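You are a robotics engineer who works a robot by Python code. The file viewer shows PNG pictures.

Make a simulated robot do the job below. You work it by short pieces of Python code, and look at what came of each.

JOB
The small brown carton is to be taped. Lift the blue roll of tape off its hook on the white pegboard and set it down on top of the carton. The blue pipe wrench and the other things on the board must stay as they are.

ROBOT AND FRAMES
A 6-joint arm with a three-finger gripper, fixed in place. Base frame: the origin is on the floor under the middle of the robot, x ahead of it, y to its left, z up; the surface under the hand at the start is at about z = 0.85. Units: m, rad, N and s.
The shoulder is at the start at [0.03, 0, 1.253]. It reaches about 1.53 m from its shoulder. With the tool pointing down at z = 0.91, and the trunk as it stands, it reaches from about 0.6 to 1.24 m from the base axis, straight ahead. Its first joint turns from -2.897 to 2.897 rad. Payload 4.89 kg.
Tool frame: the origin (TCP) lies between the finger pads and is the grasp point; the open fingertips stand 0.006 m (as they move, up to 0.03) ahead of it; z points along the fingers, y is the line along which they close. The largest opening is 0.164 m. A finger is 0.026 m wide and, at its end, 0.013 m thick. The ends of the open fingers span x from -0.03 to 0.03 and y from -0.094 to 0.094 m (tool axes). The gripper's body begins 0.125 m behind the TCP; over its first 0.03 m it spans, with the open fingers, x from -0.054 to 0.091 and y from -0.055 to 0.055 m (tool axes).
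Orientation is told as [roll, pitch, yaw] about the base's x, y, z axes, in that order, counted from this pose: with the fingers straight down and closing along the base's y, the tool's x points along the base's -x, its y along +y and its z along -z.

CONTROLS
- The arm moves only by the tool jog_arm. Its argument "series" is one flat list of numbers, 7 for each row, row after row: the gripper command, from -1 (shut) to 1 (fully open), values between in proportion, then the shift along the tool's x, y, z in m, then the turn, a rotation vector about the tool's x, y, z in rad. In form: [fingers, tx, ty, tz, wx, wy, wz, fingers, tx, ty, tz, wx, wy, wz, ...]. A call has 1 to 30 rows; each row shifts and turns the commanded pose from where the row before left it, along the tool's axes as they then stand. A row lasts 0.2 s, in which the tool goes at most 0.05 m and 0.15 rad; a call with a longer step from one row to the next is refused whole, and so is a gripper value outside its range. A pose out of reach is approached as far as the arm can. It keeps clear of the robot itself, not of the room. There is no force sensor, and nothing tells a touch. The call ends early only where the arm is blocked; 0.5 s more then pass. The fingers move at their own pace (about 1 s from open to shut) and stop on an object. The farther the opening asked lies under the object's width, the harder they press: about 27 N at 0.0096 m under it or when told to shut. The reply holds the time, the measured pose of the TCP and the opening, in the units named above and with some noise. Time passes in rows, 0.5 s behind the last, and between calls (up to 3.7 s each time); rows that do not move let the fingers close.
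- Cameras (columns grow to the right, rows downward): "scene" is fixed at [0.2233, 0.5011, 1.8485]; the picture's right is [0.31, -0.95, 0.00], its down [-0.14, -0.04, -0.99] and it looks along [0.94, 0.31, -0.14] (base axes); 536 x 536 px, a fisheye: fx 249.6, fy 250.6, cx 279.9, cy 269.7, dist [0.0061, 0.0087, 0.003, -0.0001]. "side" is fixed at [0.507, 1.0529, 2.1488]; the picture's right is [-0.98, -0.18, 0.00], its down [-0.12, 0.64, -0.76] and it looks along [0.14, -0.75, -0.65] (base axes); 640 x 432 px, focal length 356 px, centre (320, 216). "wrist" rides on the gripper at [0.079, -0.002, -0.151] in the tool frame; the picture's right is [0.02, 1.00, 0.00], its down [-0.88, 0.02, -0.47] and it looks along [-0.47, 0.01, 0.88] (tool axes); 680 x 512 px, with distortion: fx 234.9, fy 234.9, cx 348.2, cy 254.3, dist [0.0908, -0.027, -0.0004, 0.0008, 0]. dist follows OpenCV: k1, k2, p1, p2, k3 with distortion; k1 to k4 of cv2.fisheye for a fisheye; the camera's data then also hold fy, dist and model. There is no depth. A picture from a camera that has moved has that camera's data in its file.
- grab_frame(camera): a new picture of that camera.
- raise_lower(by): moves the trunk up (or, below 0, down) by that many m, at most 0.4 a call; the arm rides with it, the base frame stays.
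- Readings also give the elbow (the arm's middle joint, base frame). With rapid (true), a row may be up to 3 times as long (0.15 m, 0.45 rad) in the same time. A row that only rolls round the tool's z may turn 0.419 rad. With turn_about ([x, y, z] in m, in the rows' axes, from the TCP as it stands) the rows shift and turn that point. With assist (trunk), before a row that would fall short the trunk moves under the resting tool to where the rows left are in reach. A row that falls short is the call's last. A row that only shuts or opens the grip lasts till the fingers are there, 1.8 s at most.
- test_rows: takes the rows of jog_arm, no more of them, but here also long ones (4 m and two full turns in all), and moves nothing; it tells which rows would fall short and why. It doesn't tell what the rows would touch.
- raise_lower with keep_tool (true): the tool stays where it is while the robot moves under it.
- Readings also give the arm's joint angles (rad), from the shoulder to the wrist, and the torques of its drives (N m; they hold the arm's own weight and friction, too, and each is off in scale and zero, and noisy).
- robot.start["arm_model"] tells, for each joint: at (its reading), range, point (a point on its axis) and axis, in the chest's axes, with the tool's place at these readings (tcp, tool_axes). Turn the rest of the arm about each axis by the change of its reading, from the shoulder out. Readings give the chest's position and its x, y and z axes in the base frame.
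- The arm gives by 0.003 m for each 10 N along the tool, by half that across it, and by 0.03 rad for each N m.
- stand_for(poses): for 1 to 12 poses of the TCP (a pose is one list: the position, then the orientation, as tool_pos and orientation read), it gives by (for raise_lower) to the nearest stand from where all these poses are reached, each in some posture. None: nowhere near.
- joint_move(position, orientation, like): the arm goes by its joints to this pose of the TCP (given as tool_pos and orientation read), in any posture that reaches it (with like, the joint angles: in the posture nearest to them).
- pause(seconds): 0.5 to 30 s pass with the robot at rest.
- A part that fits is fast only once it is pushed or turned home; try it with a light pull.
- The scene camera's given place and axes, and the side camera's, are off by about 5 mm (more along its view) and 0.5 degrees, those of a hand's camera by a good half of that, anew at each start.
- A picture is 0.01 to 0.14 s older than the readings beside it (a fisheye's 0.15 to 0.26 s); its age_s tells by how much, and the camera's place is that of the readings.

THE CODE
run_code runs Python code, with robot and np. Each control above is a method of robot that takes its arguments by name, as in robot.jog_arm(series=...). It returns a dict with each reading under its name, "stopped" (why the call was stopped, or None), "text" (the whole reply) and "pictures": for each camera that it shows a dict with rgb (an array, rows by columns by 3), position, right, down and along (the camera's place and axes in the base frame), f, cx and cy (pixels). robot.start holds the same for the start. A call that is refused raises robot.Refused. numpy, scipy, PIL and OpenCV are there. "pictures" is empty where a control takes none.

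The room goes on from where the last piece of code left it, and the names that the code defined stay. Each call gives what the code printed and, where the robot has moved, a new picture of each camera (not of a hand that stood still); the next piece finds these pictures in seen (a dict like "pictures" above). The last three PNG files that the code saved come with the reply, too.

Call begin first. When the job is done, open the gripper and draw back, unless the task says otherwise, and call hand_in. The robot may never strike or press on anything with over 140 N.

Request:
begin()

```text
The code runs in /workdir/runs/start0.
time_s: 0.0
tool_pos: [0.5593, 0.2921, 1.7878]
orientation: [-0.001, -0.001, 0.001]
width: 0.1638
joint angles: [-0.504, 0.019, 0.0, 1.119, 0.0, 1.571, 0.504]
joint torques: [-0.2, -25.43, -0.21, -23.56, -0.21, 0.23, -0.23]
elbow: [0.0425, 0.0042, 1.8448]
trunk travel left (down, up): [-0.3, 0.09]
chest position: [-0.0, -0.0005, 1.2523]
chest axes: [[1.0, 0.0, 0.0], [0.0, 1.0, 0.0], [0.0, 0.0, 1.0]]
at 0 s; pictures: scene, wrist, side
```

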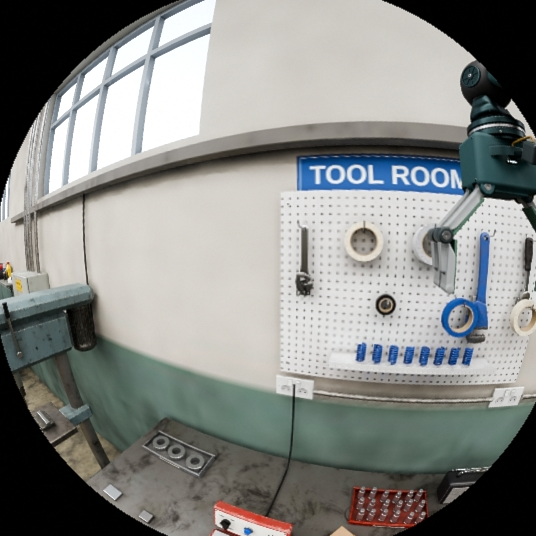

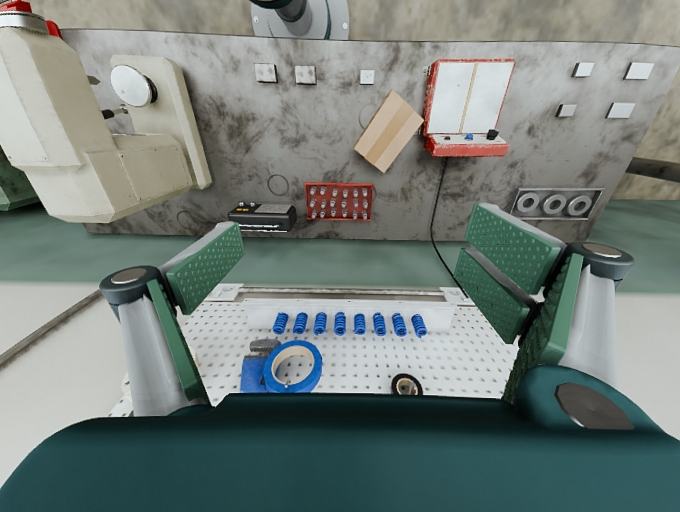

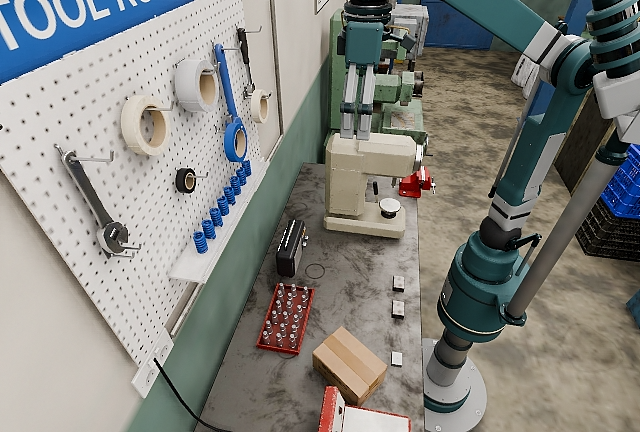

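```python
from PIL import Image
import cv2
s=robot.start
print({k:v for k,v in s.items() if k not in('pictures','text')})
for k,p in s['pictures'].items():
    print(k,{a:b for a,b in p.items() if a!='rgb'})
def crop(p,box,sc,name):
    im=Image.fromarray(p['rgb']).crop(box)
    im=im.resize((int(im.width*sc),int(im.height*sc)),Image.BICUBIC); im.save(name)
P0=s['pictures']
crop(P0['scene'],(400,200,536,380),6,'a.png')
crop(P0['side'],(160,20,290,220),5,'b.png')
crop(P0['wrist'],(220,290,380,410),6,'c.png')
```

```text
{'stopped': None, 'time_s': 0.0, 'tool_pos': [0.5593, 0.2921, 1.7878], 'orientation': [-0.001, -0.001, 0.001], 'width': 0.1638, 'joint angles': [-0.504, 0.019, 0.0, 1.119, 0.0, 1.571, 0.504], 'joint torques': [-0.2, -25.43, -0.21, -23.56, -0.21, 0.23, -0.23], 'elbow': [0.0425, 0.0042, 1.8448], 'trunk travel left (down, up)': [-0.3, 0.09], 'chest position': [-0.0, -0.0005, 1.2523], 'chest axes': [[1.0, 0.0, 0.0], [0.0, 1.0, 0.0], [0.0, 0.0, 1.0]], 'arm_model': {'at': [-0.50405, 0.01972, 0.0, 1.11893, 0.0, 1.5708, 0.50423], 'range': [[-2.86234, 2.86234], [-0.90757, 1.46608], [0.0, 0.0], [0.48869, 2.9147], [-2.86234, 2.86234], [-2.00713, 2.00713], [-3.00197, 3.00197]], 'point': [[0.03, 0.0, -0.178], [0.03, 0.0, 0.0], [0.0331, 0.0017, 0.1778], [0.0403, 0.0056, 0.5927], [0.4713, 0.2434, 0.8316], [0.5589, 0.2917, 0.8316], [0.5589, 0.2917, 0.7666]], 'axis': [[0.0, 0.0, -1.0], [0.0, 0.0, 0.0], [0.0, 0.0, 0.0], [0.0, 0.0, 0.0], [0.8756, 0.483, 0.0], [-0.483, 0.8756, 0.0], [0.0, 0.0, -1.0]], 'slides': [False, False, False, False, False, False, False], 'tcp': [0.5589, 0.2917, 0.5346], 'tool_axes': [[-1.0, 0.0, 0.0], [0.0001, 1.0, 0.0], [0.0, 0.0, -1.0]]}}
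scene {'position': array([0.2233, 0.5011, 1.8485]), 'right': array([ 0.3125, -0.9499,  0.    ]), 'down': array([-0.1367, -0.045 , -0.9896]), 'along': array([ 0.94  ,  0.3092, -0.144 ]), 'f': 249.6, 'cx': 279.9, 'cy': 269.7, 'fy': 250.6, 'dist': array([ 0.0061,  0.0087,  0.003 , -0.0001]), 'model': 'fisheye', 'age_s': 0.174}
wrist {'position': array([0.4791, 0.2923, 1.9386]), 'right': array([-0.0209,  0.9998, -0.001 ]), 'down': array([0.881 , 0.0188, 0.4729]), 'along': array([ 0.4728,  0.009 , -0.8812]), 'f': 234.9, 'cx': 348.2, 'cy': 254.3, 'fy': 234.9, 'dist': array([ 0.0908, -0.027 , -0.0004,  0.0008,  0.    ]), 'model': 'radial', 'age_s': 0.044}
side {'position': array([0.507 , 1.0529, 2.1488]), 'right': array([-0.9836, -0.1804,  0.    ]), 'down': array([-0.1176,  0.6408, -0.7587]), 'along': array([ 0.1369, -0.7462, -0.6515]), 'f': 355.6, 'cx': 320.0, 'cy': 216.0, 'age_s': 0.041}
at 0 s; pictures: a.png, b.png, c.png
```

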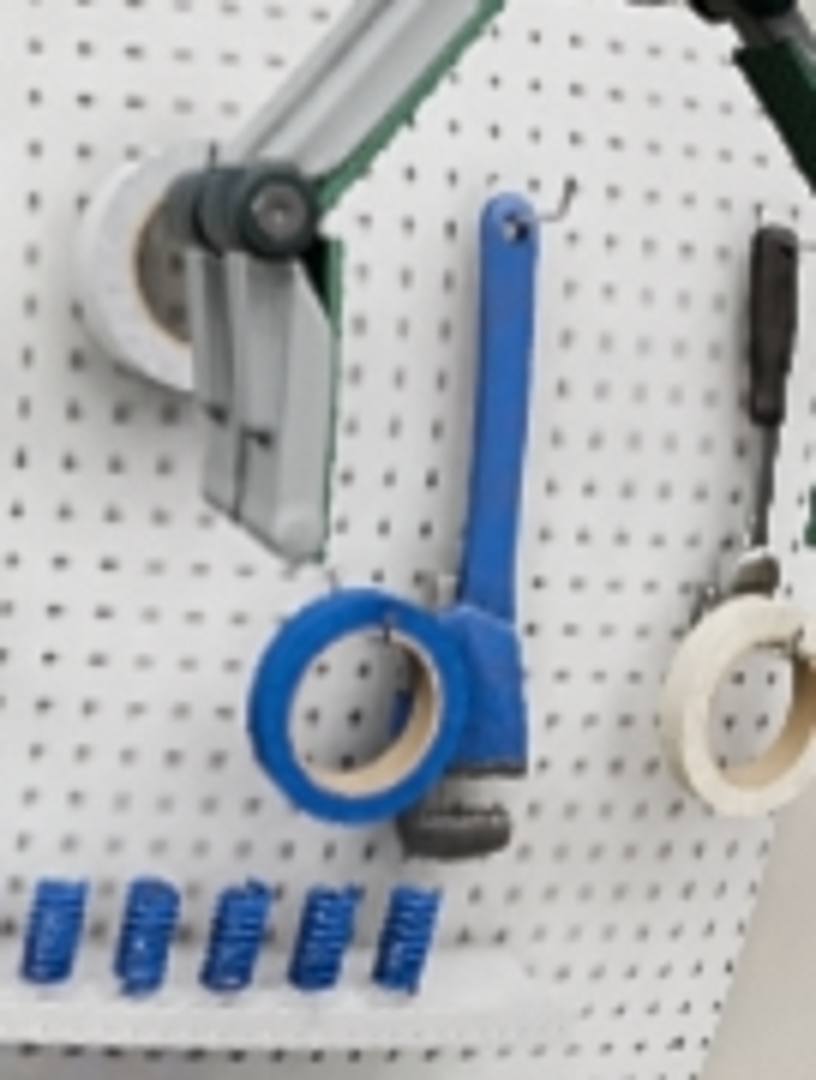

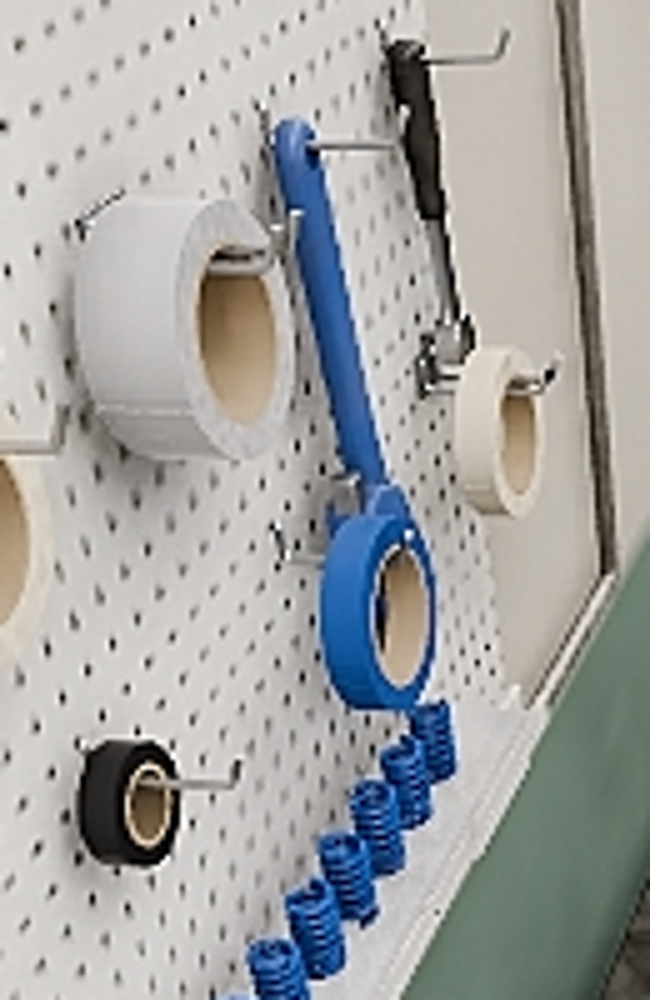

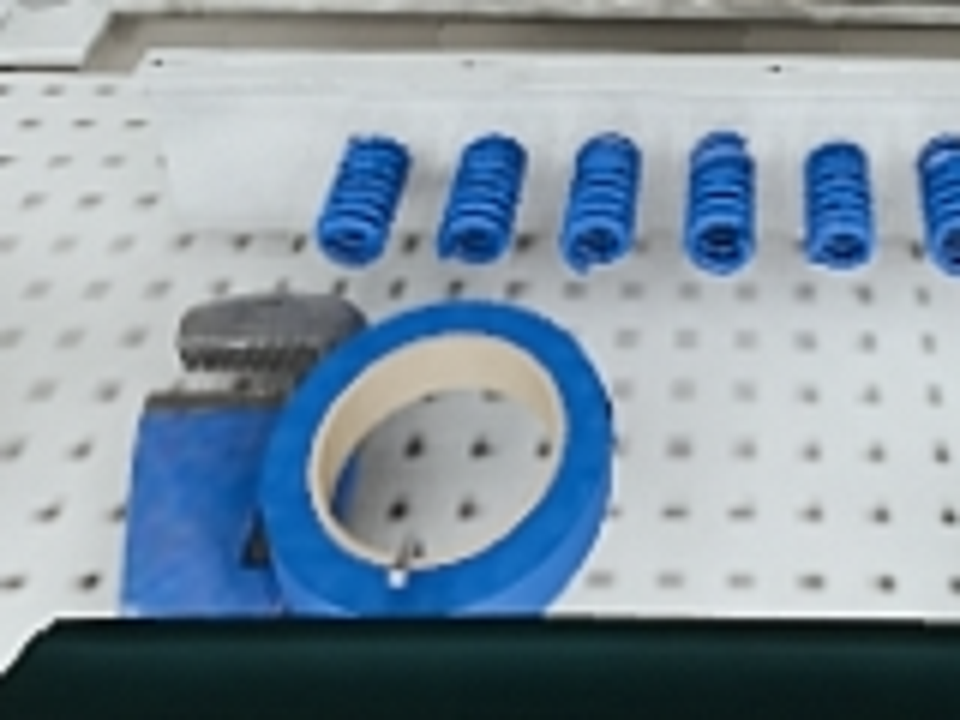

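```python
from scipy.spatial.transform import Rotation as Rot
from scipy.optimize import least_squares
def KM(p): return np.array([[p['f'],0,p['cx']],[0,p.get('fy',p['f']),p['cy']],[0,0,1.]])
def Rc(p): return np.array([p['right'],p['down'],p['along']]).T
def ray(p,uv):
    uv=np.array(uv,float).reshape(1,1,2)
    if p.get('model')=='fisheye': n=cv2.fisheye.undistortPoints(uv,KM(p),np.array(p['dist']))[0,0]
    elif 'dist' in p: n=cv2.undistortPointsIter(uv,KM(p),np.array(p['dist']),None,None,(3,100,1e-9))[0,0]
    else: n=(uv[0,0]-[p['cx'],p['cy']])/p['f']
    d=Rc(p)@np.array([n[0],n[1],1]); return np.array(p['position']),d/np.linalg.norm(d)
def proj(p,X):
    X=np.atleast_2d(np.array(X,float)); c=(X-p['position'])@Rc(p)
    if p.get('model')=='fisheye': return cv2.fisheye.projectPoints(c.reshape(-1,1,3),np.zeros(3),np.zeros(3),KM(p),np.array(p['dist']))[0].reshape(-1,2)
    return cv2.projectPoints(c,np.zeros(3),np.zeros(3),KM(p),np.array(p.get('dist',np.zeros(5)),float))[0].reshape(-1,2)
def tri(obs):
    A=np.zeros((3,3));b=np.zeros(3)
    for p,uv in obs:
        o,d=ray(p,uv);M=np.eye(3)-np.outer(d,d);A+=M;b+=M@o
    X=np.linalg.solve(A,b)
    return X.round(4),[ (proj(p,X)[0]-uv).round(1) for p,uv in obs]
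def onplane(p,uv,ax,val):
    o,d=ray(p,uv); return o+d*(val-o[ax])/d[ax]
def cc(box,sc,x,y): return np.array([box[0]+(x+.5)/sc-.5,box[1]+(y+.5)/sc-.5])
A=lambda x,y:(P0['scene'],cc((400,200),6,x,y))
B=lambda x,y:(P0['side'],cc((160,20),5,x,y))
C=lambda x,y:(P0['wrist'],cc((220,290),6,x,y))
print('hook tip',tri([A(388,612),B(410,535),C(398,578)]))
print('roll front centre',tri([A(365,708),B(404,618),C(438,452)]))
print('wrench hook tip',tri([A(571,182),B(408,110)]))
print('wrench hole',tri([A(514,228),B(312,148)]))
print('hook base',tri([A(333,575),B(278,530)]))
print('last spring top',tri([A(415,892),B(432,710),C(353,243)]))
crop(P0['side'],(290,310,410,420),7,'a.png')
crop(P0['wrist'],(330,70,450,190),7,'b.png')
```

```text
hook tip (array([0.8849, 0.1914, 1.6838]), [array([0.4, 0.1]), array([1.3, 2.5]), array([-1.2,  5.3])])
roll front centre (array([0.8965, 0.1912, 1.6335]), [array([-0. ,  0.5]), array([1.2, 1.5]), array([-0.9,  3.7])])
wrench hook tip (array([0.8906, 0.1081, 1.8859]), [array([ 0.6, -1.3]), array([-0.4,  1.7])])
wrench hole (array([0.9474, 0.1084, 1.8642]), [array([ 0.7, -1.3]), array([-0.3,  1.8])])
hook base (array([0.969 , 0.188 , 1.6831]), [array([ 0.3, -0.5]), array([-0. ,  0.7])])
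last spring top (array([0.912 , 0.1341, 1.5329]), [array([-0.2,  0.3]), array([1.6, 1.7]), array([-1.2,  3.6])])
at 0 s; pictures: a.png, b.png
```

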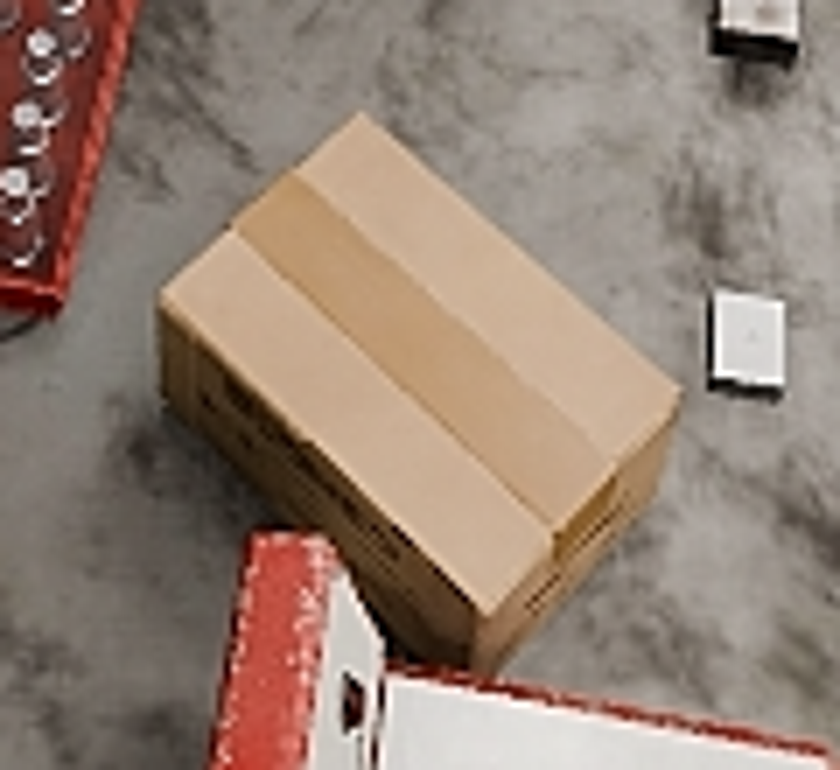

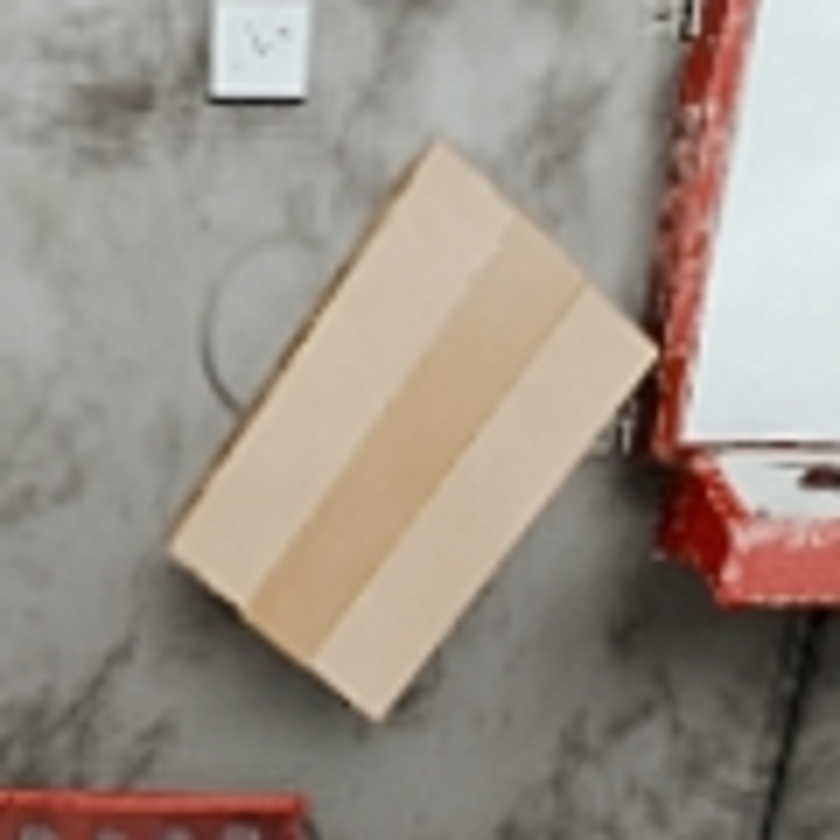

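```python
S=lambda x,y:(P0['side'],cc((290,310),7,x,y))
W=lambda x,y:(P0['wrist'],cc((330,70),7,x,y))
cs=[]
for a,b in [((362,112),(168,550)),((160,298),(378,724)),((485,615),(658,352)),((684,390),(440,140))]:
    r=tri([S(*a),W(*b)]);print(r);cs.append(r[0])
cs=np.array(cs);print(cs.mean(0),np.linalg.norm(cs-np.roll(cs,1,0),axis=1))
print('red top', tri([S(250,535),W(720,605)]), tri([S(330,540),W(712,520)]))
R0=np.diag([-1.,1,-1])
def RfromO(o): return Rot.from_euler('xyz',o).as_matrix()@R0
def OfromR(R): return Rot.from_matrix(R@R0.T).as_euler('xyz')
for pitch in [0,-.4,-.8,-1.2,-1.5708]:
    print(pitch,RfromO([0,pitch,0])[:,2].round(2), robot.stand_for(poses=[[0.9,0.19,1.635,0,pitch,0]])['text'],'|',robot.stand_for(poses=[[0.53,0.38,0.98,0,pitch,0]])['text'])
```

```text
(array([0.5565, 0.3123, 0.9763]), [array([1.5, 0.4]), array([-0.1,  1.8])])
(array([0.6418, 0.4323, 0.9709]), [array([1.7, 0.6]), array([-0.2,  1.7])])
(array([0.4665, 0.5541, 0.9686]), [array([1.8, 0.4]), array([-0.4,  1.9])])
(array([0.3831, 0.4343, 0.9758]), [array([1.4, 0.2]), array([-0.2,  1.8])])
[0.511975 0.43325  0.9729  ] [0.21201842 0.14732702 0.21347276 0.14614869]
red top (array([0.5717, 0.5788, 1.061 ]), [array([2. , 0.6]), array([-0.4,  2. ])]) (array([0.5369, 0.5703, 1.0515]), [array([2.3, 0.6]), array([-0.5,  2.4])])
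0 [ 0.  0. -1.] by: 0.0 | by: 0.0
-0.4 [ 0.39  0.   -0.92] by: 0.0 | by: 0.0
-0.8 [ 0.72  0.   -0.7 ] by: 0.0 | by: -0.1
-1.2 [ 0.93  0.   -0.36] by: 0.0 | by: -0.3
-1.5708 [1. 0. 0.] by: 0.0 | by: None
at 0 s; pictures: scene, wrist, side
```

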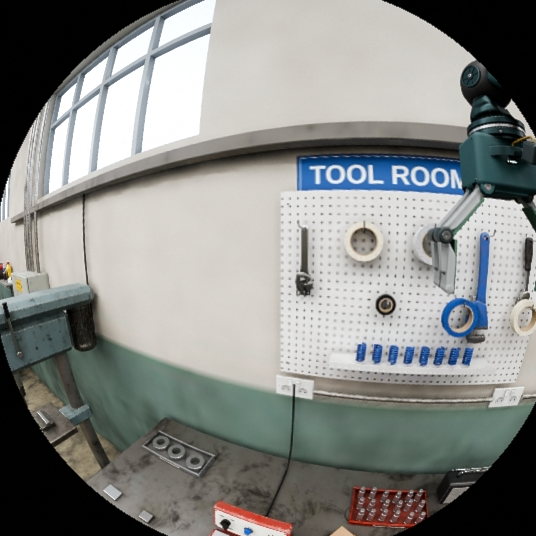

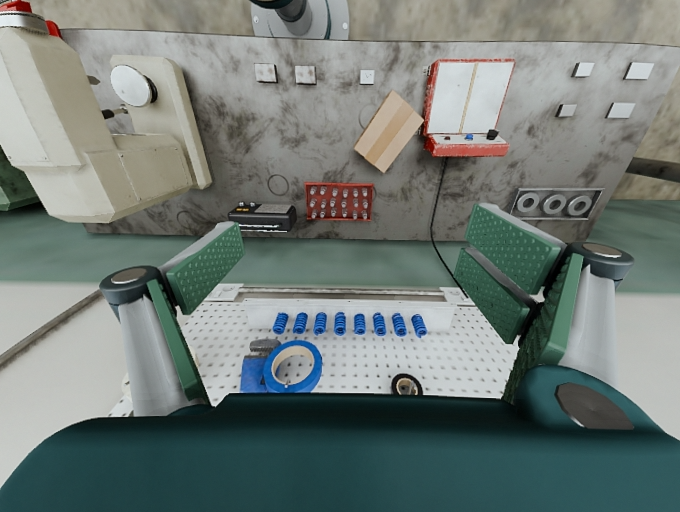

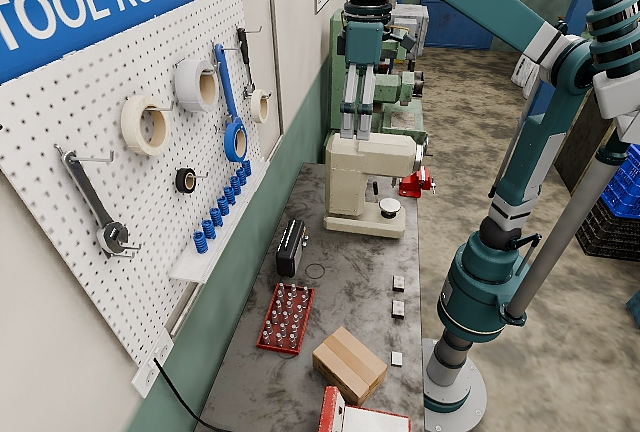

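```python
last=robot.start
def pose(r=None):
    r=r or last
    return np.array(r['tool_pos']),RfromO(r['orientation'])
def rows_to(p0,Ra,p1,Rb,g,step=0.03,rstep=0.1):
    p0=np.array(p0,float);p1=np.array(p1,float)
    rv=Rot.from_matrix(Ra.T@Rb).as_rotvec()
    n=int(max(1,np.ceil(np.linalg.norm(p1-p0)/step),np.ceil(np.linalg.norm(rv)/rstep)))
    rows=[];R=Ra.copy()
    for i in range(n):
        t=R.T@((p1-p0)/n)
        rows.append([g,*t,*(rv/n)]);R=R@Rot.from_rotvec(rv/n).as_matrix()
    return rows
def flat(rows): return [float(x) for r in rows for x in r]
def show(r):
    print({k:r[k] for k in ['stopped','time_s','tool_pos','orientation','width','joint angles','joint torques','elbow','trunk travel left (down, up)'] if k in r})
def run(rows,**kw):
    global last
    for i in range(0,len(rows),30):
        last=robot.jog_arm(series=flat(rows[i:i+30]),**kw)
        if last['stopped']: print(last['text']);break
    show(last);return last
def go(p1,Rb,g,step=0.03,rstep=0.1,**kw):
    p,R=pose();return run(rows_to(p,R,p1,Rb,g,step,rstep),**kw)
def test(p1,Rb,g=1,step=0.04,rstep=0.12):
    p,R=pose();print(robot.test_rows(series=flat(rows_to(p,R,p1,Rb,g,step,rstep)))['text'])
RH=RfromO([0,-np.pi/2,0]);print(RH.round(2))
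test([0.74,0.19,1.66],RH)
```

```text
[[-0.  0.  1.]
 [ 0.  1.  0.]
 [-1.  0. -0.]]
every row is in reach
at 0 s; pictures: scene, wrist, side
```

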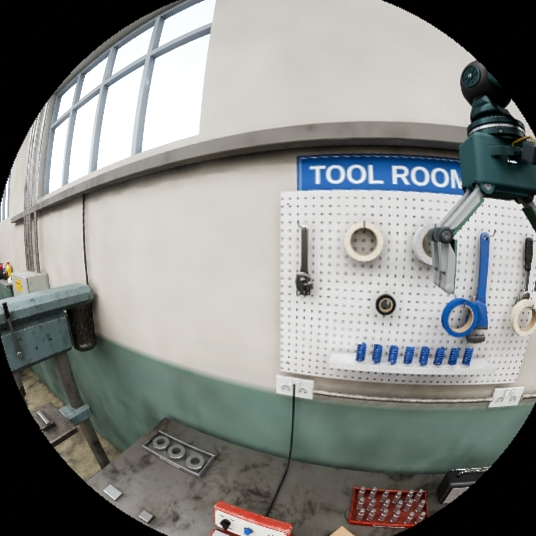

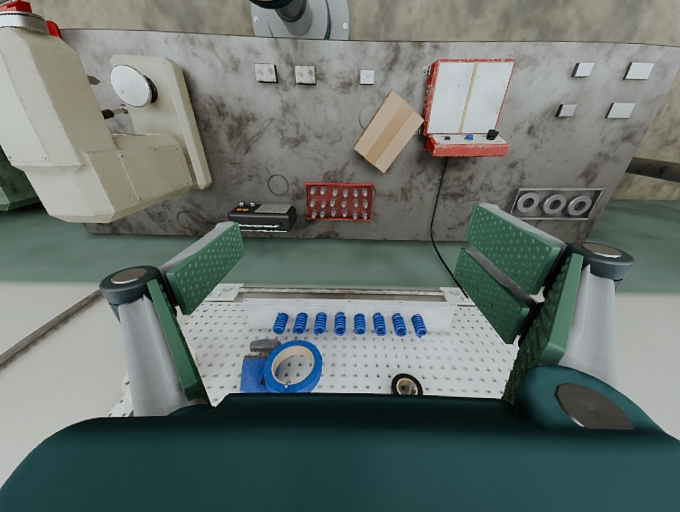

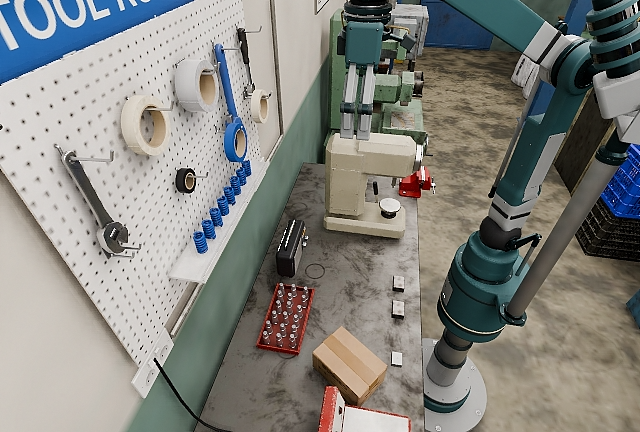

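```python
go([0.74,0.19,1.66],RH,1)
```

```text
{'stopped': None, 'time_s': 3.7, 'tool_pos': [0.7404, 0.1885, 1.6582], 'orientation': [-3.083, -1.567, 3.081], 'width': 0.1638, 'joint angles': [-0.428, -0.286, 0.0, 1.874, -1.58, 0.429, 1.578], 'joint torques': [-0.49, -13.71, 0.58, -27.84, -1.76, 0.56, 0.06], 'elbow': [-0.1196, -0.0699, 1.8241], 'trunk travel left (down, up)': [-0.3, 0.09]}
at 4 s; pictures: scene, wrist, side
```

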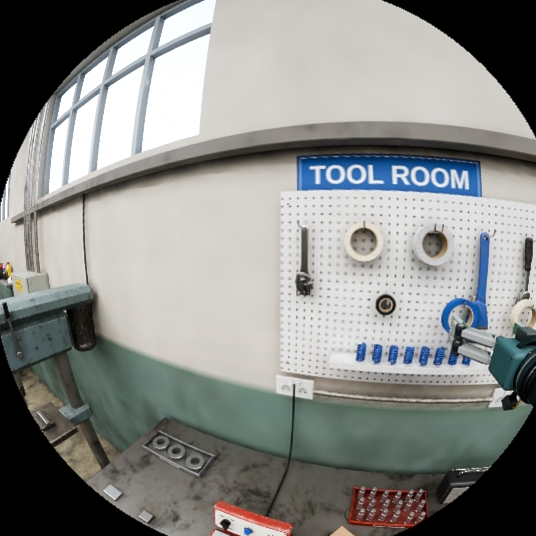

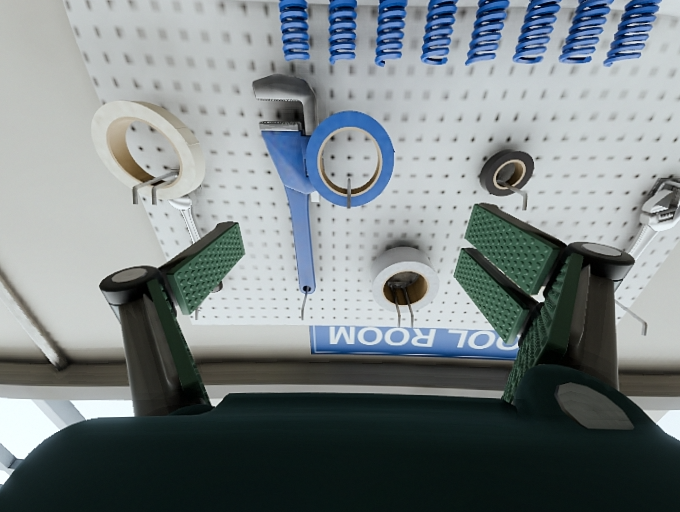

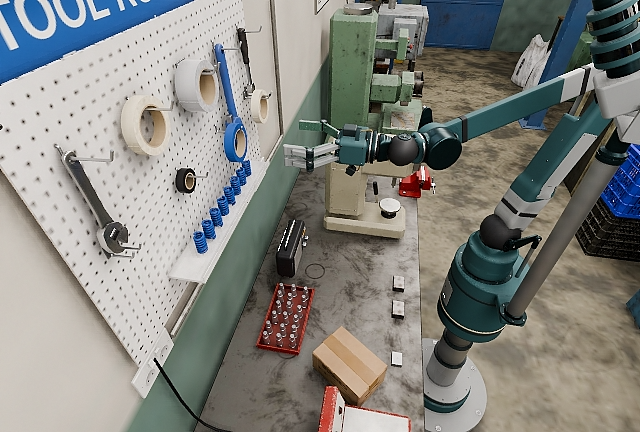

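```python
V=[seen['wrist']]
def grab(c='wrist'): return robot.grab_frame(camera=c)['pictures'][c]
for tgt in [[0.80,0.31,1.70],[0.80,0.19,1.72],[0.80,0.07,1.70],[0.80,0.19,1.635]]:
    go(tgt,RH,1); robot.pause(seconds=0.5); V.append(grab())
def view(p,X,half,sc):
    u=proj(p,X)[0];box=(int(u[0]-half),int(u[1]-half),int(u[0]-half)+2*half,int(u[1]-half)+2*half)
    return Image.fromarray(p['rgb']).crop(box).resize((2*half*sc,2*half*sc),Image.BICUBIC),box
boxes=[]
for i,n in zip([1,3,4],'abc'):
    im,b=view(V[i],[0.91,0.18,1.64],90,5);im.save(n+'.png');print(i,b)
```

```text
{'stopped': None, 'time_s': 5.2, 'tool_pos': [0.8007, 0.3095, 1.7027], 'orientation': [-0.081, -1.565, 0.077], 'width': 0.1638, 'joint angles': [-0.581, -0.106, 0.0, 1.826, -1.562, 0.588, 1.564], 'joint torques': [0.07, -22.88, 0.06, -27.45, -1.95, 0.57, -0.02], 'elbow': [-0.0215, -0.0335, 1.842], 'trunk travel left (down, up)': [-0.3, 0.09]}
{'stopped': None, 'time_s': 7.2, 'tool_pos': [0.7974, 0.1904, 1.7185], 'orientation': [2.277, -1.568, -2.267], 'width': 0.1635, 'joint angles': [-0.377, -0.22, 0.0, 1.78, -1.578, 0.367, 1.58], 'joint torques': [1.05, -19.24, 0.76, -28.47, -1.25, -0.11, 0.01], 'elbow': [-0.0896, -0.0478, 1.8321], 'trunk travel left (down, up)': [-0.3, 0.09]}
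{'stopped': None, 'time_s': 9.1, 'tool_pos': [0.8002, 0.0703, 1.6984], 'orientation': [-0.536, -1.568, 0.538], 'width': 0.1635, 'joint angles': [-0.147, -0.262, 0.0, 1.805, -1.557, 0.145, 1.557], 'joint torques': [0.95, -15.24, -0.69, -28.58, -0.83, -0.18, 0.07], 'elbow': [-0.1207, -0.0229, 1.8266], 'trunk travel left (down, up)': [-0.3, 0.09]}
{'stopped': None, 'time_s': 11.0, 'tool_pos': [0.8013, 0.1906, 1.6361], 'orientation': [-2.069, -1.57, 2.058], 'width': 0.1635, 'joint angles': [-0.389, -0.162, 0.0, 1.948, -1.573, 0.398, 1.571], 'joint torques': [0.42, -19.24, -0.26, -26.72, -1.81, 0.49, 0.18], 'elbow': [-0.0588, -0.0363, 1.8384], 'trunk travel left (down, up)': [-0.3, 0.09]}
1 (125, 47, 305, 227)
3 (368, 60, 548, 240)
4 (247, 118, 427, 298)
at 11 s; pictures: scene, wrist, side, a.png, b.png, c.png
```

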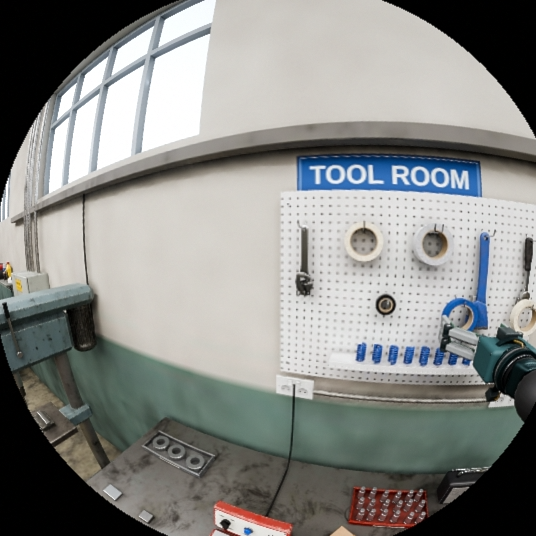

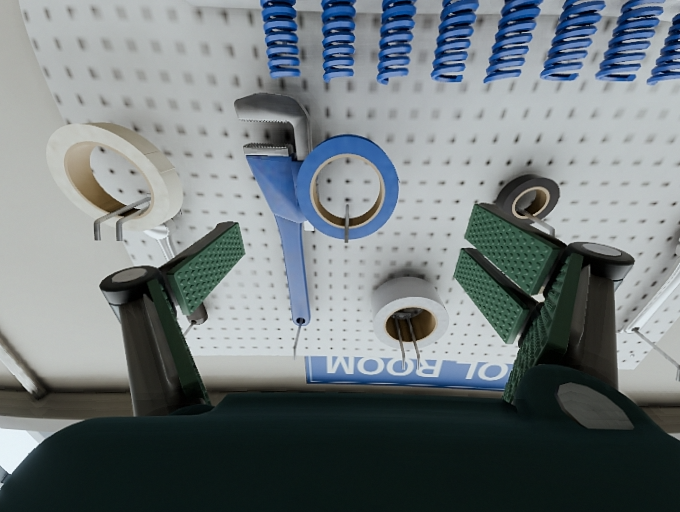

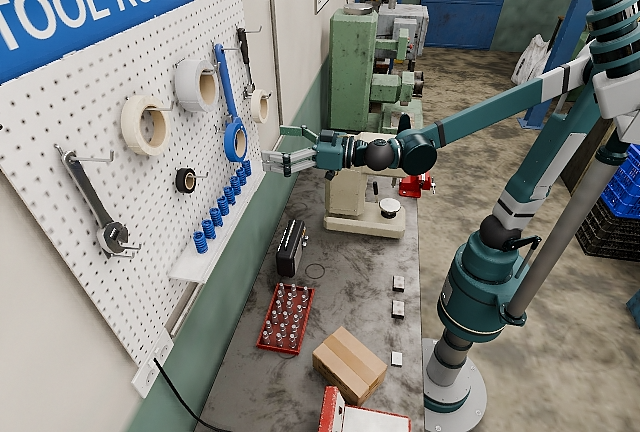

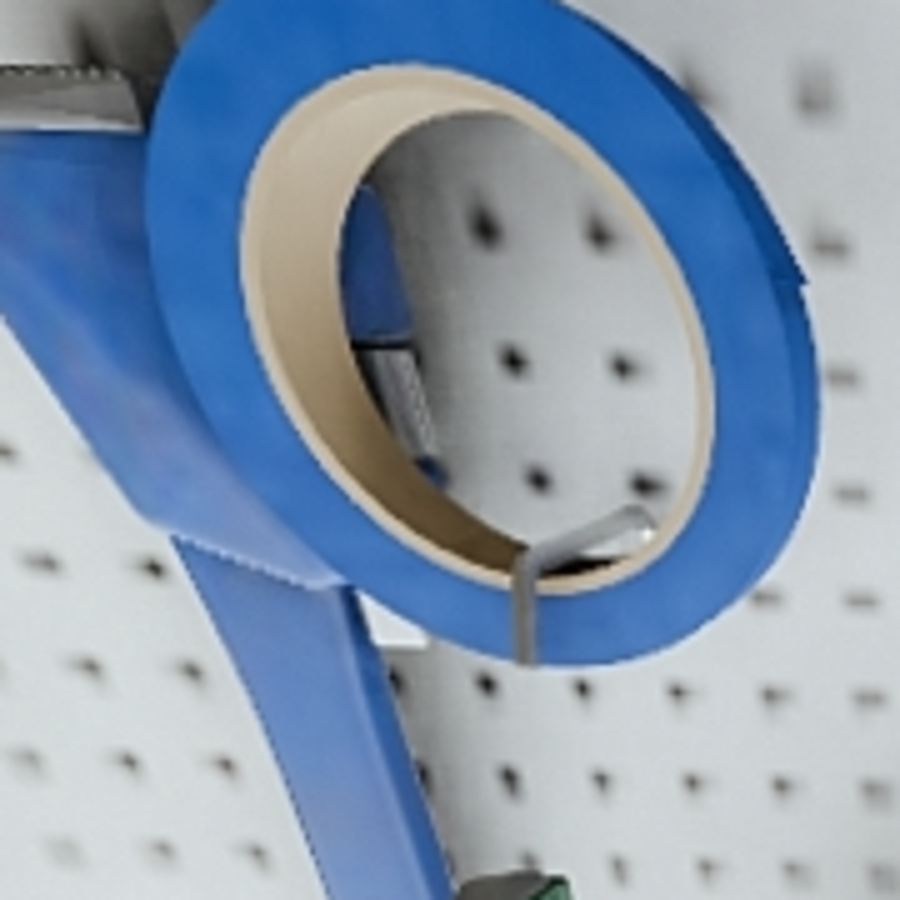

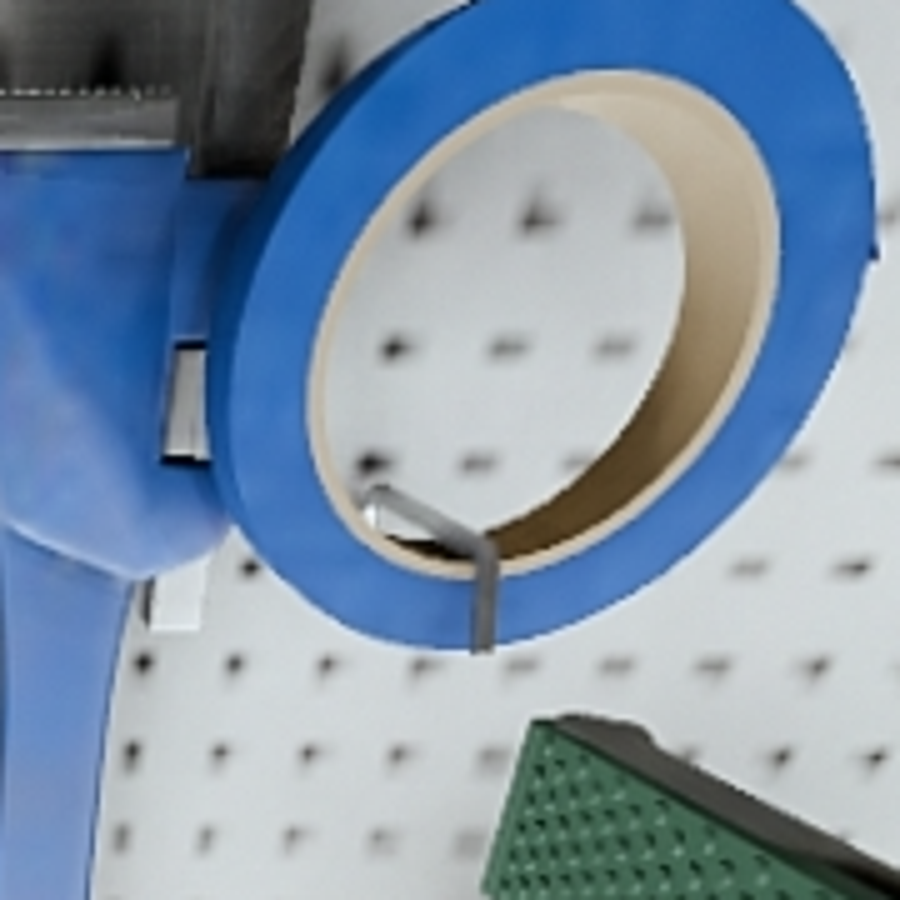

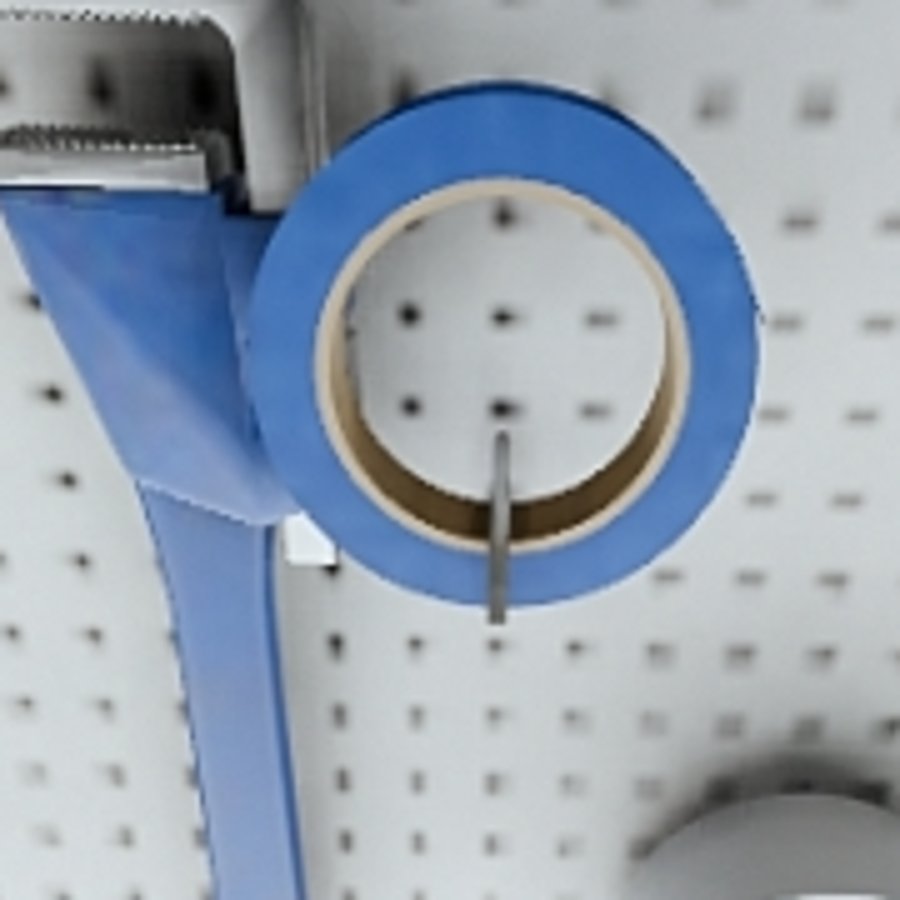

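```python
a=lambda x,y:(V[1],cc((125,47),5,x,y))
b=lambda x,y:(V[3],cc((368,60),5,x,y))
c=lambda x,y:(V[4],cc((247,118),5,x,y))
print('tip',tri([a(526,664),b(483,653),c(497,623)]))
print('bend',tri([a(526,562),b(487,548),c(499,520)]))
print('root',tri([a(638,515),b(378,492),c(503,436)]))
print('wrench jaw corner',tri([a(143,130),b(180,147),c(208,190)]))
print('wrench neck',tri([a(335,585),b(140,578),c(265,523)]))
print('hole',tri([a(647,484),b(372,463),c(502,408)]))
# points on circles
core=[a(*q) for q in [(240,255),(410,63),(290,100),(713,400),(545,593),(330,470),(620,175),(680,520)]]+[b(*q) for q in [(308,400),(620,69),(779,250),(465,578),(400,180),(680,480),(740,130)]]+[c(*q) for q in [(315,365),(690,365),(503,178),(500,551)]]
outer=[a(*q) for q in [(146,190),(180,360),(300,555),(560,665),(700,630),(780,545)]]+[b(*q) for q in [(875,200),(790,430),(620,595),(460,650),(300,600),(232,420)]]+[c(*q) for q in [(243,350),(760,345),(500,605)]]
back=[a(*q) for q in [(336,260),(480,110),(380,155),(400,435),(500,533)]]+[b(*q) for q in [(685,260),(640,410),(560,495),(640,150)]]+[c(*q) for q in [(420,478),(580,480),(640,420)]]
def res(x):
    C0=x[:3];n=np.array([1,x[3],x[4]]);n/=np.linalg.norm(n);out=[]
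    for L,r,off in [(core,x[5],0),(outer,x[6],0),(back,x[5]-0.003,x[7])]:
        for p,uv in L:
            o,d=ray(p,uv);Cc=C0+n*off;X=o+d*((Cc-o)@n)/(d@n);out.append(np.linalg.norm(X-Cc)-r)
    return np.array(out)
f=least_squares(res,[0.9,0.19,1.635,0,0,0.04,0.055,0.025]);print(f.x.round(4),np.abs(f.fun).max(),f.fun.std())
roll=f.x
```

```text
tip (array([0.8979, 0.1902, 1.6761]), [array([0.1, 0.3]), array([0.3, 0.1]), array([-0.2, -0.3])])
bend (array([0.9092, 0.1901, 1.6571]), [array([ 0.5, -1.2]), array([-0.2, -0.5]), array([-0.3,  1.4])])
root (array([0.9735, 0.19  , 1.6541]), [array([ 0.1, -0.3]), array([0.2, 0.4]), array([-0.3, -0.1])])
wrench jaw corner (array([0.9366, 0.1235, 1.5895]), [array([-0.2, -0.1]), array([-0. ,  0.6]), array([ 0. , -0.3])])
wrench neck (array([0.9458, 0.128 , 1.6704]), [array([-0.4,  0.5]), array([0.1, 0.5]), array([ 0.2, -0.8])])
hole (array([0.9822, 0.19  , 1.6482]), [array([-0.1,  0.1]), array([0.1, 0.4]), array([ 0. , -0.4])])
[ 0.9108  0.1901  1.6231 -0.0077 -0.0476  0.0412  0.0563  0.0246] 0.002544529696555921 0.0007440321319126116
at 11 s; pictures: none, as the robot has not moved
```

```python
F={}
F[1]=(V[4],pose(),last['width'])
for g in [0.7,0.37]:
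    run([[g,0,0,0,0,0,0]]); last=robot.pause(seconds=0.7)
    F[g]=(grab(),pose(),last['width'],grab('side'))
for g,n in zip([1,0.37],'ab'):
    crop(F[g][0],(140,170,580,350),3,n+'.png')
crop(F[0.37][3],(210,100,350,200),8,'c.png')
```

```text
{'stopped': None, 'time_s': 12.2, 'tool_pos': [0.8012, 0.1905, 1.6361], 'orientation': [-1.583, -1.569, 1.575], 'width': 0.1396, 'joint angles': [-0.387, -0.164, 0.0, 1.946, -1.571, 0.396, 1.569], 'joint torques': [0.76, -20.63, -0.71, -26.29, -1.37, 0.24, -0.1], 'elbow': [-0.0584, -0.0382, 1.8394], 'trunk travel left (down, up)': [-0.3, 0.09]}
{'stopped': None, 'time_s': 13.7, 'tool_pos': [0.8012, 0.1905, 1.6361], 'orientation': [-1.604, -1.568, 1.596], 'width': 0.1117, 'joint angles': [-0.387, -0.164, 0.0, 1.946, -1.571, 0.396, 1.569], 'joint torques': [0.15, -20.69, -0.06, -27.44, -1.41, 0.34, -0.03], 'elbow': [-0.0584, -0.0382, 1.8394], 'trunk travel left (down, up)': [-0.3, 0.09]}
at 14 s; pictures: scene, wrist, side, a.png, b.png, c.png
```

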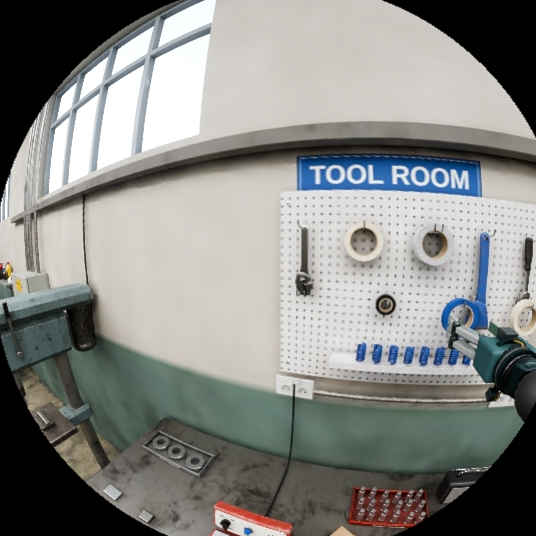

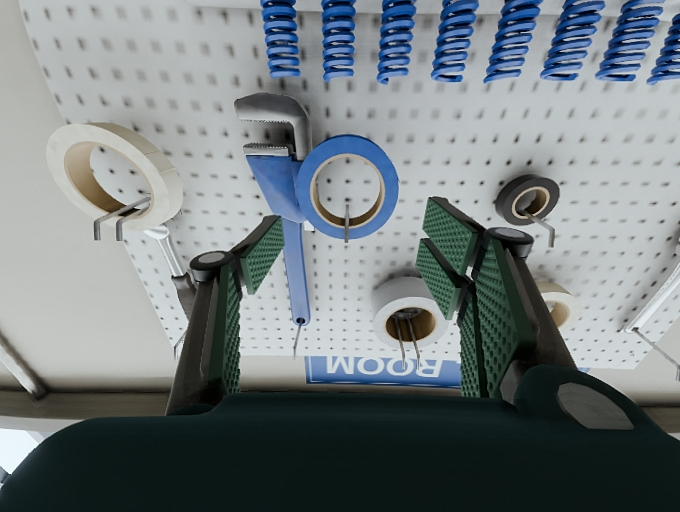

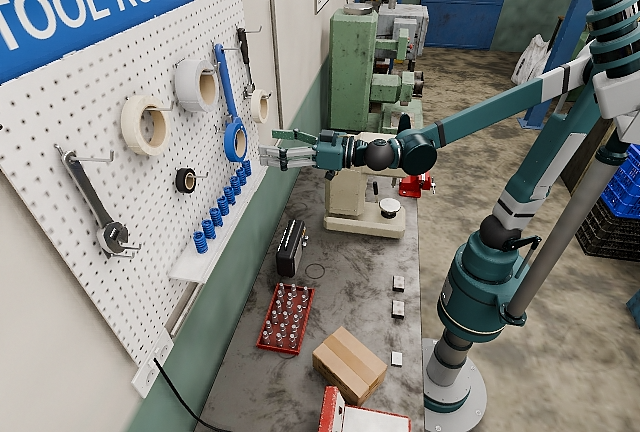

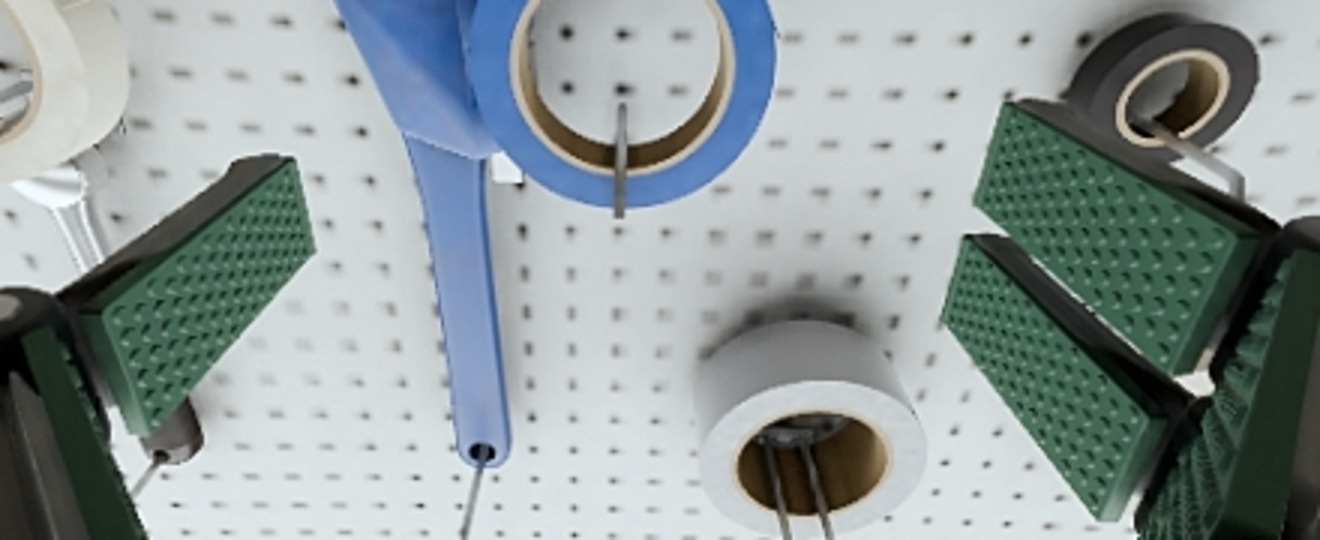

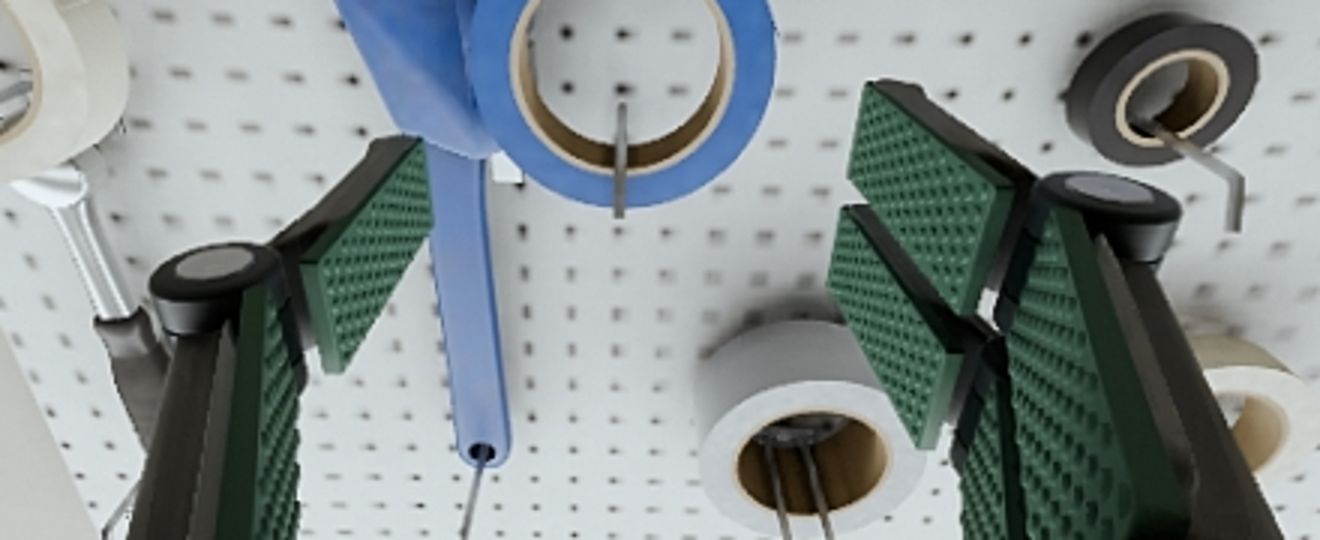

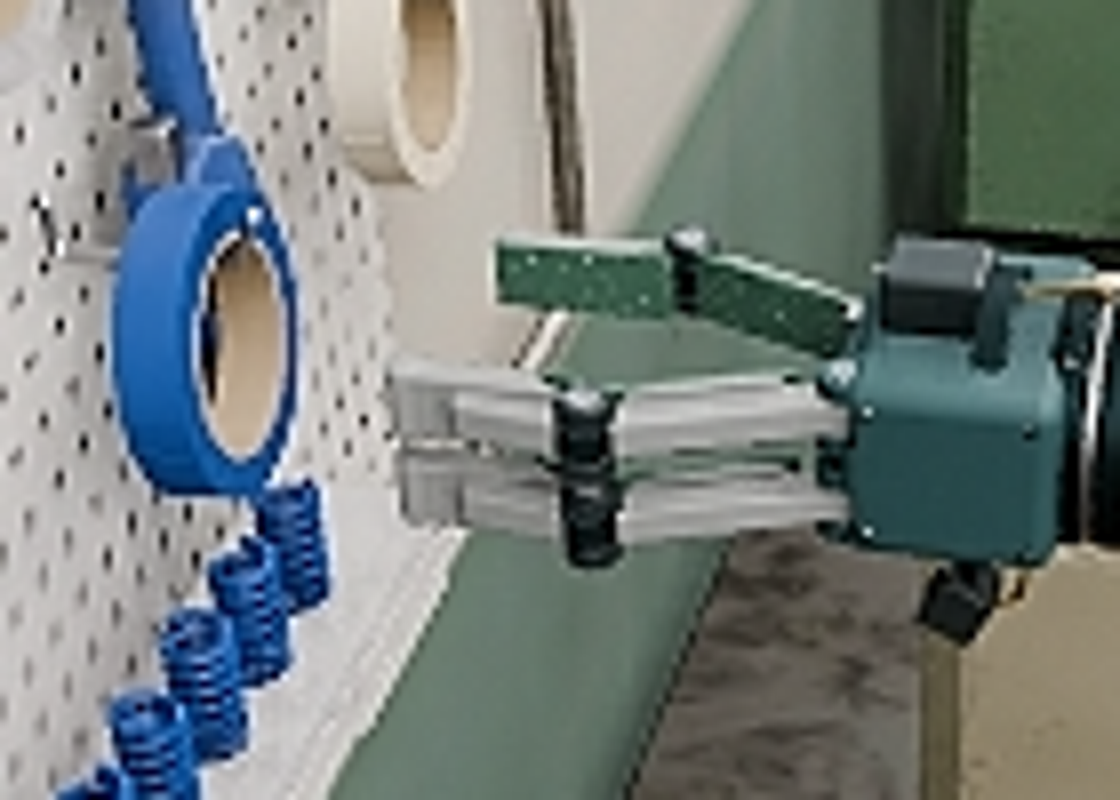

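```python
def toolray(p,ps,uv):
    o,d=ray(p,uv);return ps[1].T@(o-ps[0]),ps[1].T@d
for g,pts in [(1,[(-1,296,159),(-1,316,250),(1,1005,104),(1,974,202),(1,964,238),(1,942,320)]),(0.37,[(-1,424,139),(-1,434,228),(1,868,83),(1,848,177),(1,842,208),(1,826,287)])]:
    p,ps,w=F[g][:3]
    for sgn,x,y in pts:
        o,d=toolray(p,ps,cc((140,170),3,x,y));print(g,(o+d*(sgn*w/2-o[1])/d[1]).round(4))
# side camera check
sd=F[0.37][3];p,R=F[0.37][1]
def sdpx(X): return ((proj(sd,X)[0]-[210,100]+.5)*8-.5).round()
for z in [0.02]:
    print('tips',sdpx(p+R@[-.013,-.056,z]),sdpx(p+R@[.013,-.056,z]),sdpx(p+R@[-.03,.062,z]),sdpx(p+R@[.03,.062,z]))
print('hook tip',sdpx([0.8979,0.1902,1.6761]),'centre',sdpx(roll[:3]))
```

```text
1 [ 0.0102 -0.0818  0.0199]
1 [-0.0161 -0.0818  0.0201]
1 [ 0.0347  0.0818 -0.0029]
1 [ 0.0118  0.0818 -0.0022]
1 [ 0.0027  0.0818 -0.0023]
1 [-0.02    0.0818 -0.0029]
0.37 [ 0.0081 -0.0558  0.044 ]
0.37 [-0.02   -0.0558  0.0432]
0.37 [0.0365 0.0558 0.0065]
0.37 [0.0137 0.0558 0.0076]
0.37 [0.0054 0.0558 0.0076]
0.37 [-0.0178  0.0558  0.0085]
tips [498. 266.] [504. 329.] [391. 384.] [411. 536.]
hook tip [236. 252.] centre [224. 381.]
at 14 s; pictures: none, as the robot has not moved
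```

```python
def Rz(a): return Rot.from_rotvec([0,0,a]).as_matrix()
def Ry(a): return Rot.from_rotvec([0,a,0]).as_matrix()
CV=[]
def snap():
    global last
    last=robot.pause(seconds=0.6); r=robot.grab_frame(camera='wrist'); CV.append((r['pictures']['wrist'],pose(r) if 'tool_pos' in r else pose())); return r
r=snap(); print([k for k in r.keys()])
plan=[([0.78,0.19,1.64],RH@Rz(1.2)),([0.78,0.19,1.64],RH@Rz(-1.2)),([0.78,0.27,1.65],Rz(-0.45)@RH),([0.79,0.19,1.70],Ry(0.6)@RH),([0.78,0.19,1.635],RH)]
p,R=pose()
for q,Rq in plan:
    pass
allrows=[]
for q,Rq in plan:
    allrows+=rows_to(p,R,q,Rq,1,1,10);p,R=np.array(q),Rq
print(robot.test_rows(series=flat(allrows))['text'])
```

```text
['stopped', 'text', 'taken', 'pictures']
every row is in reach
at 15 s; pictures: scene, wrist, side
```

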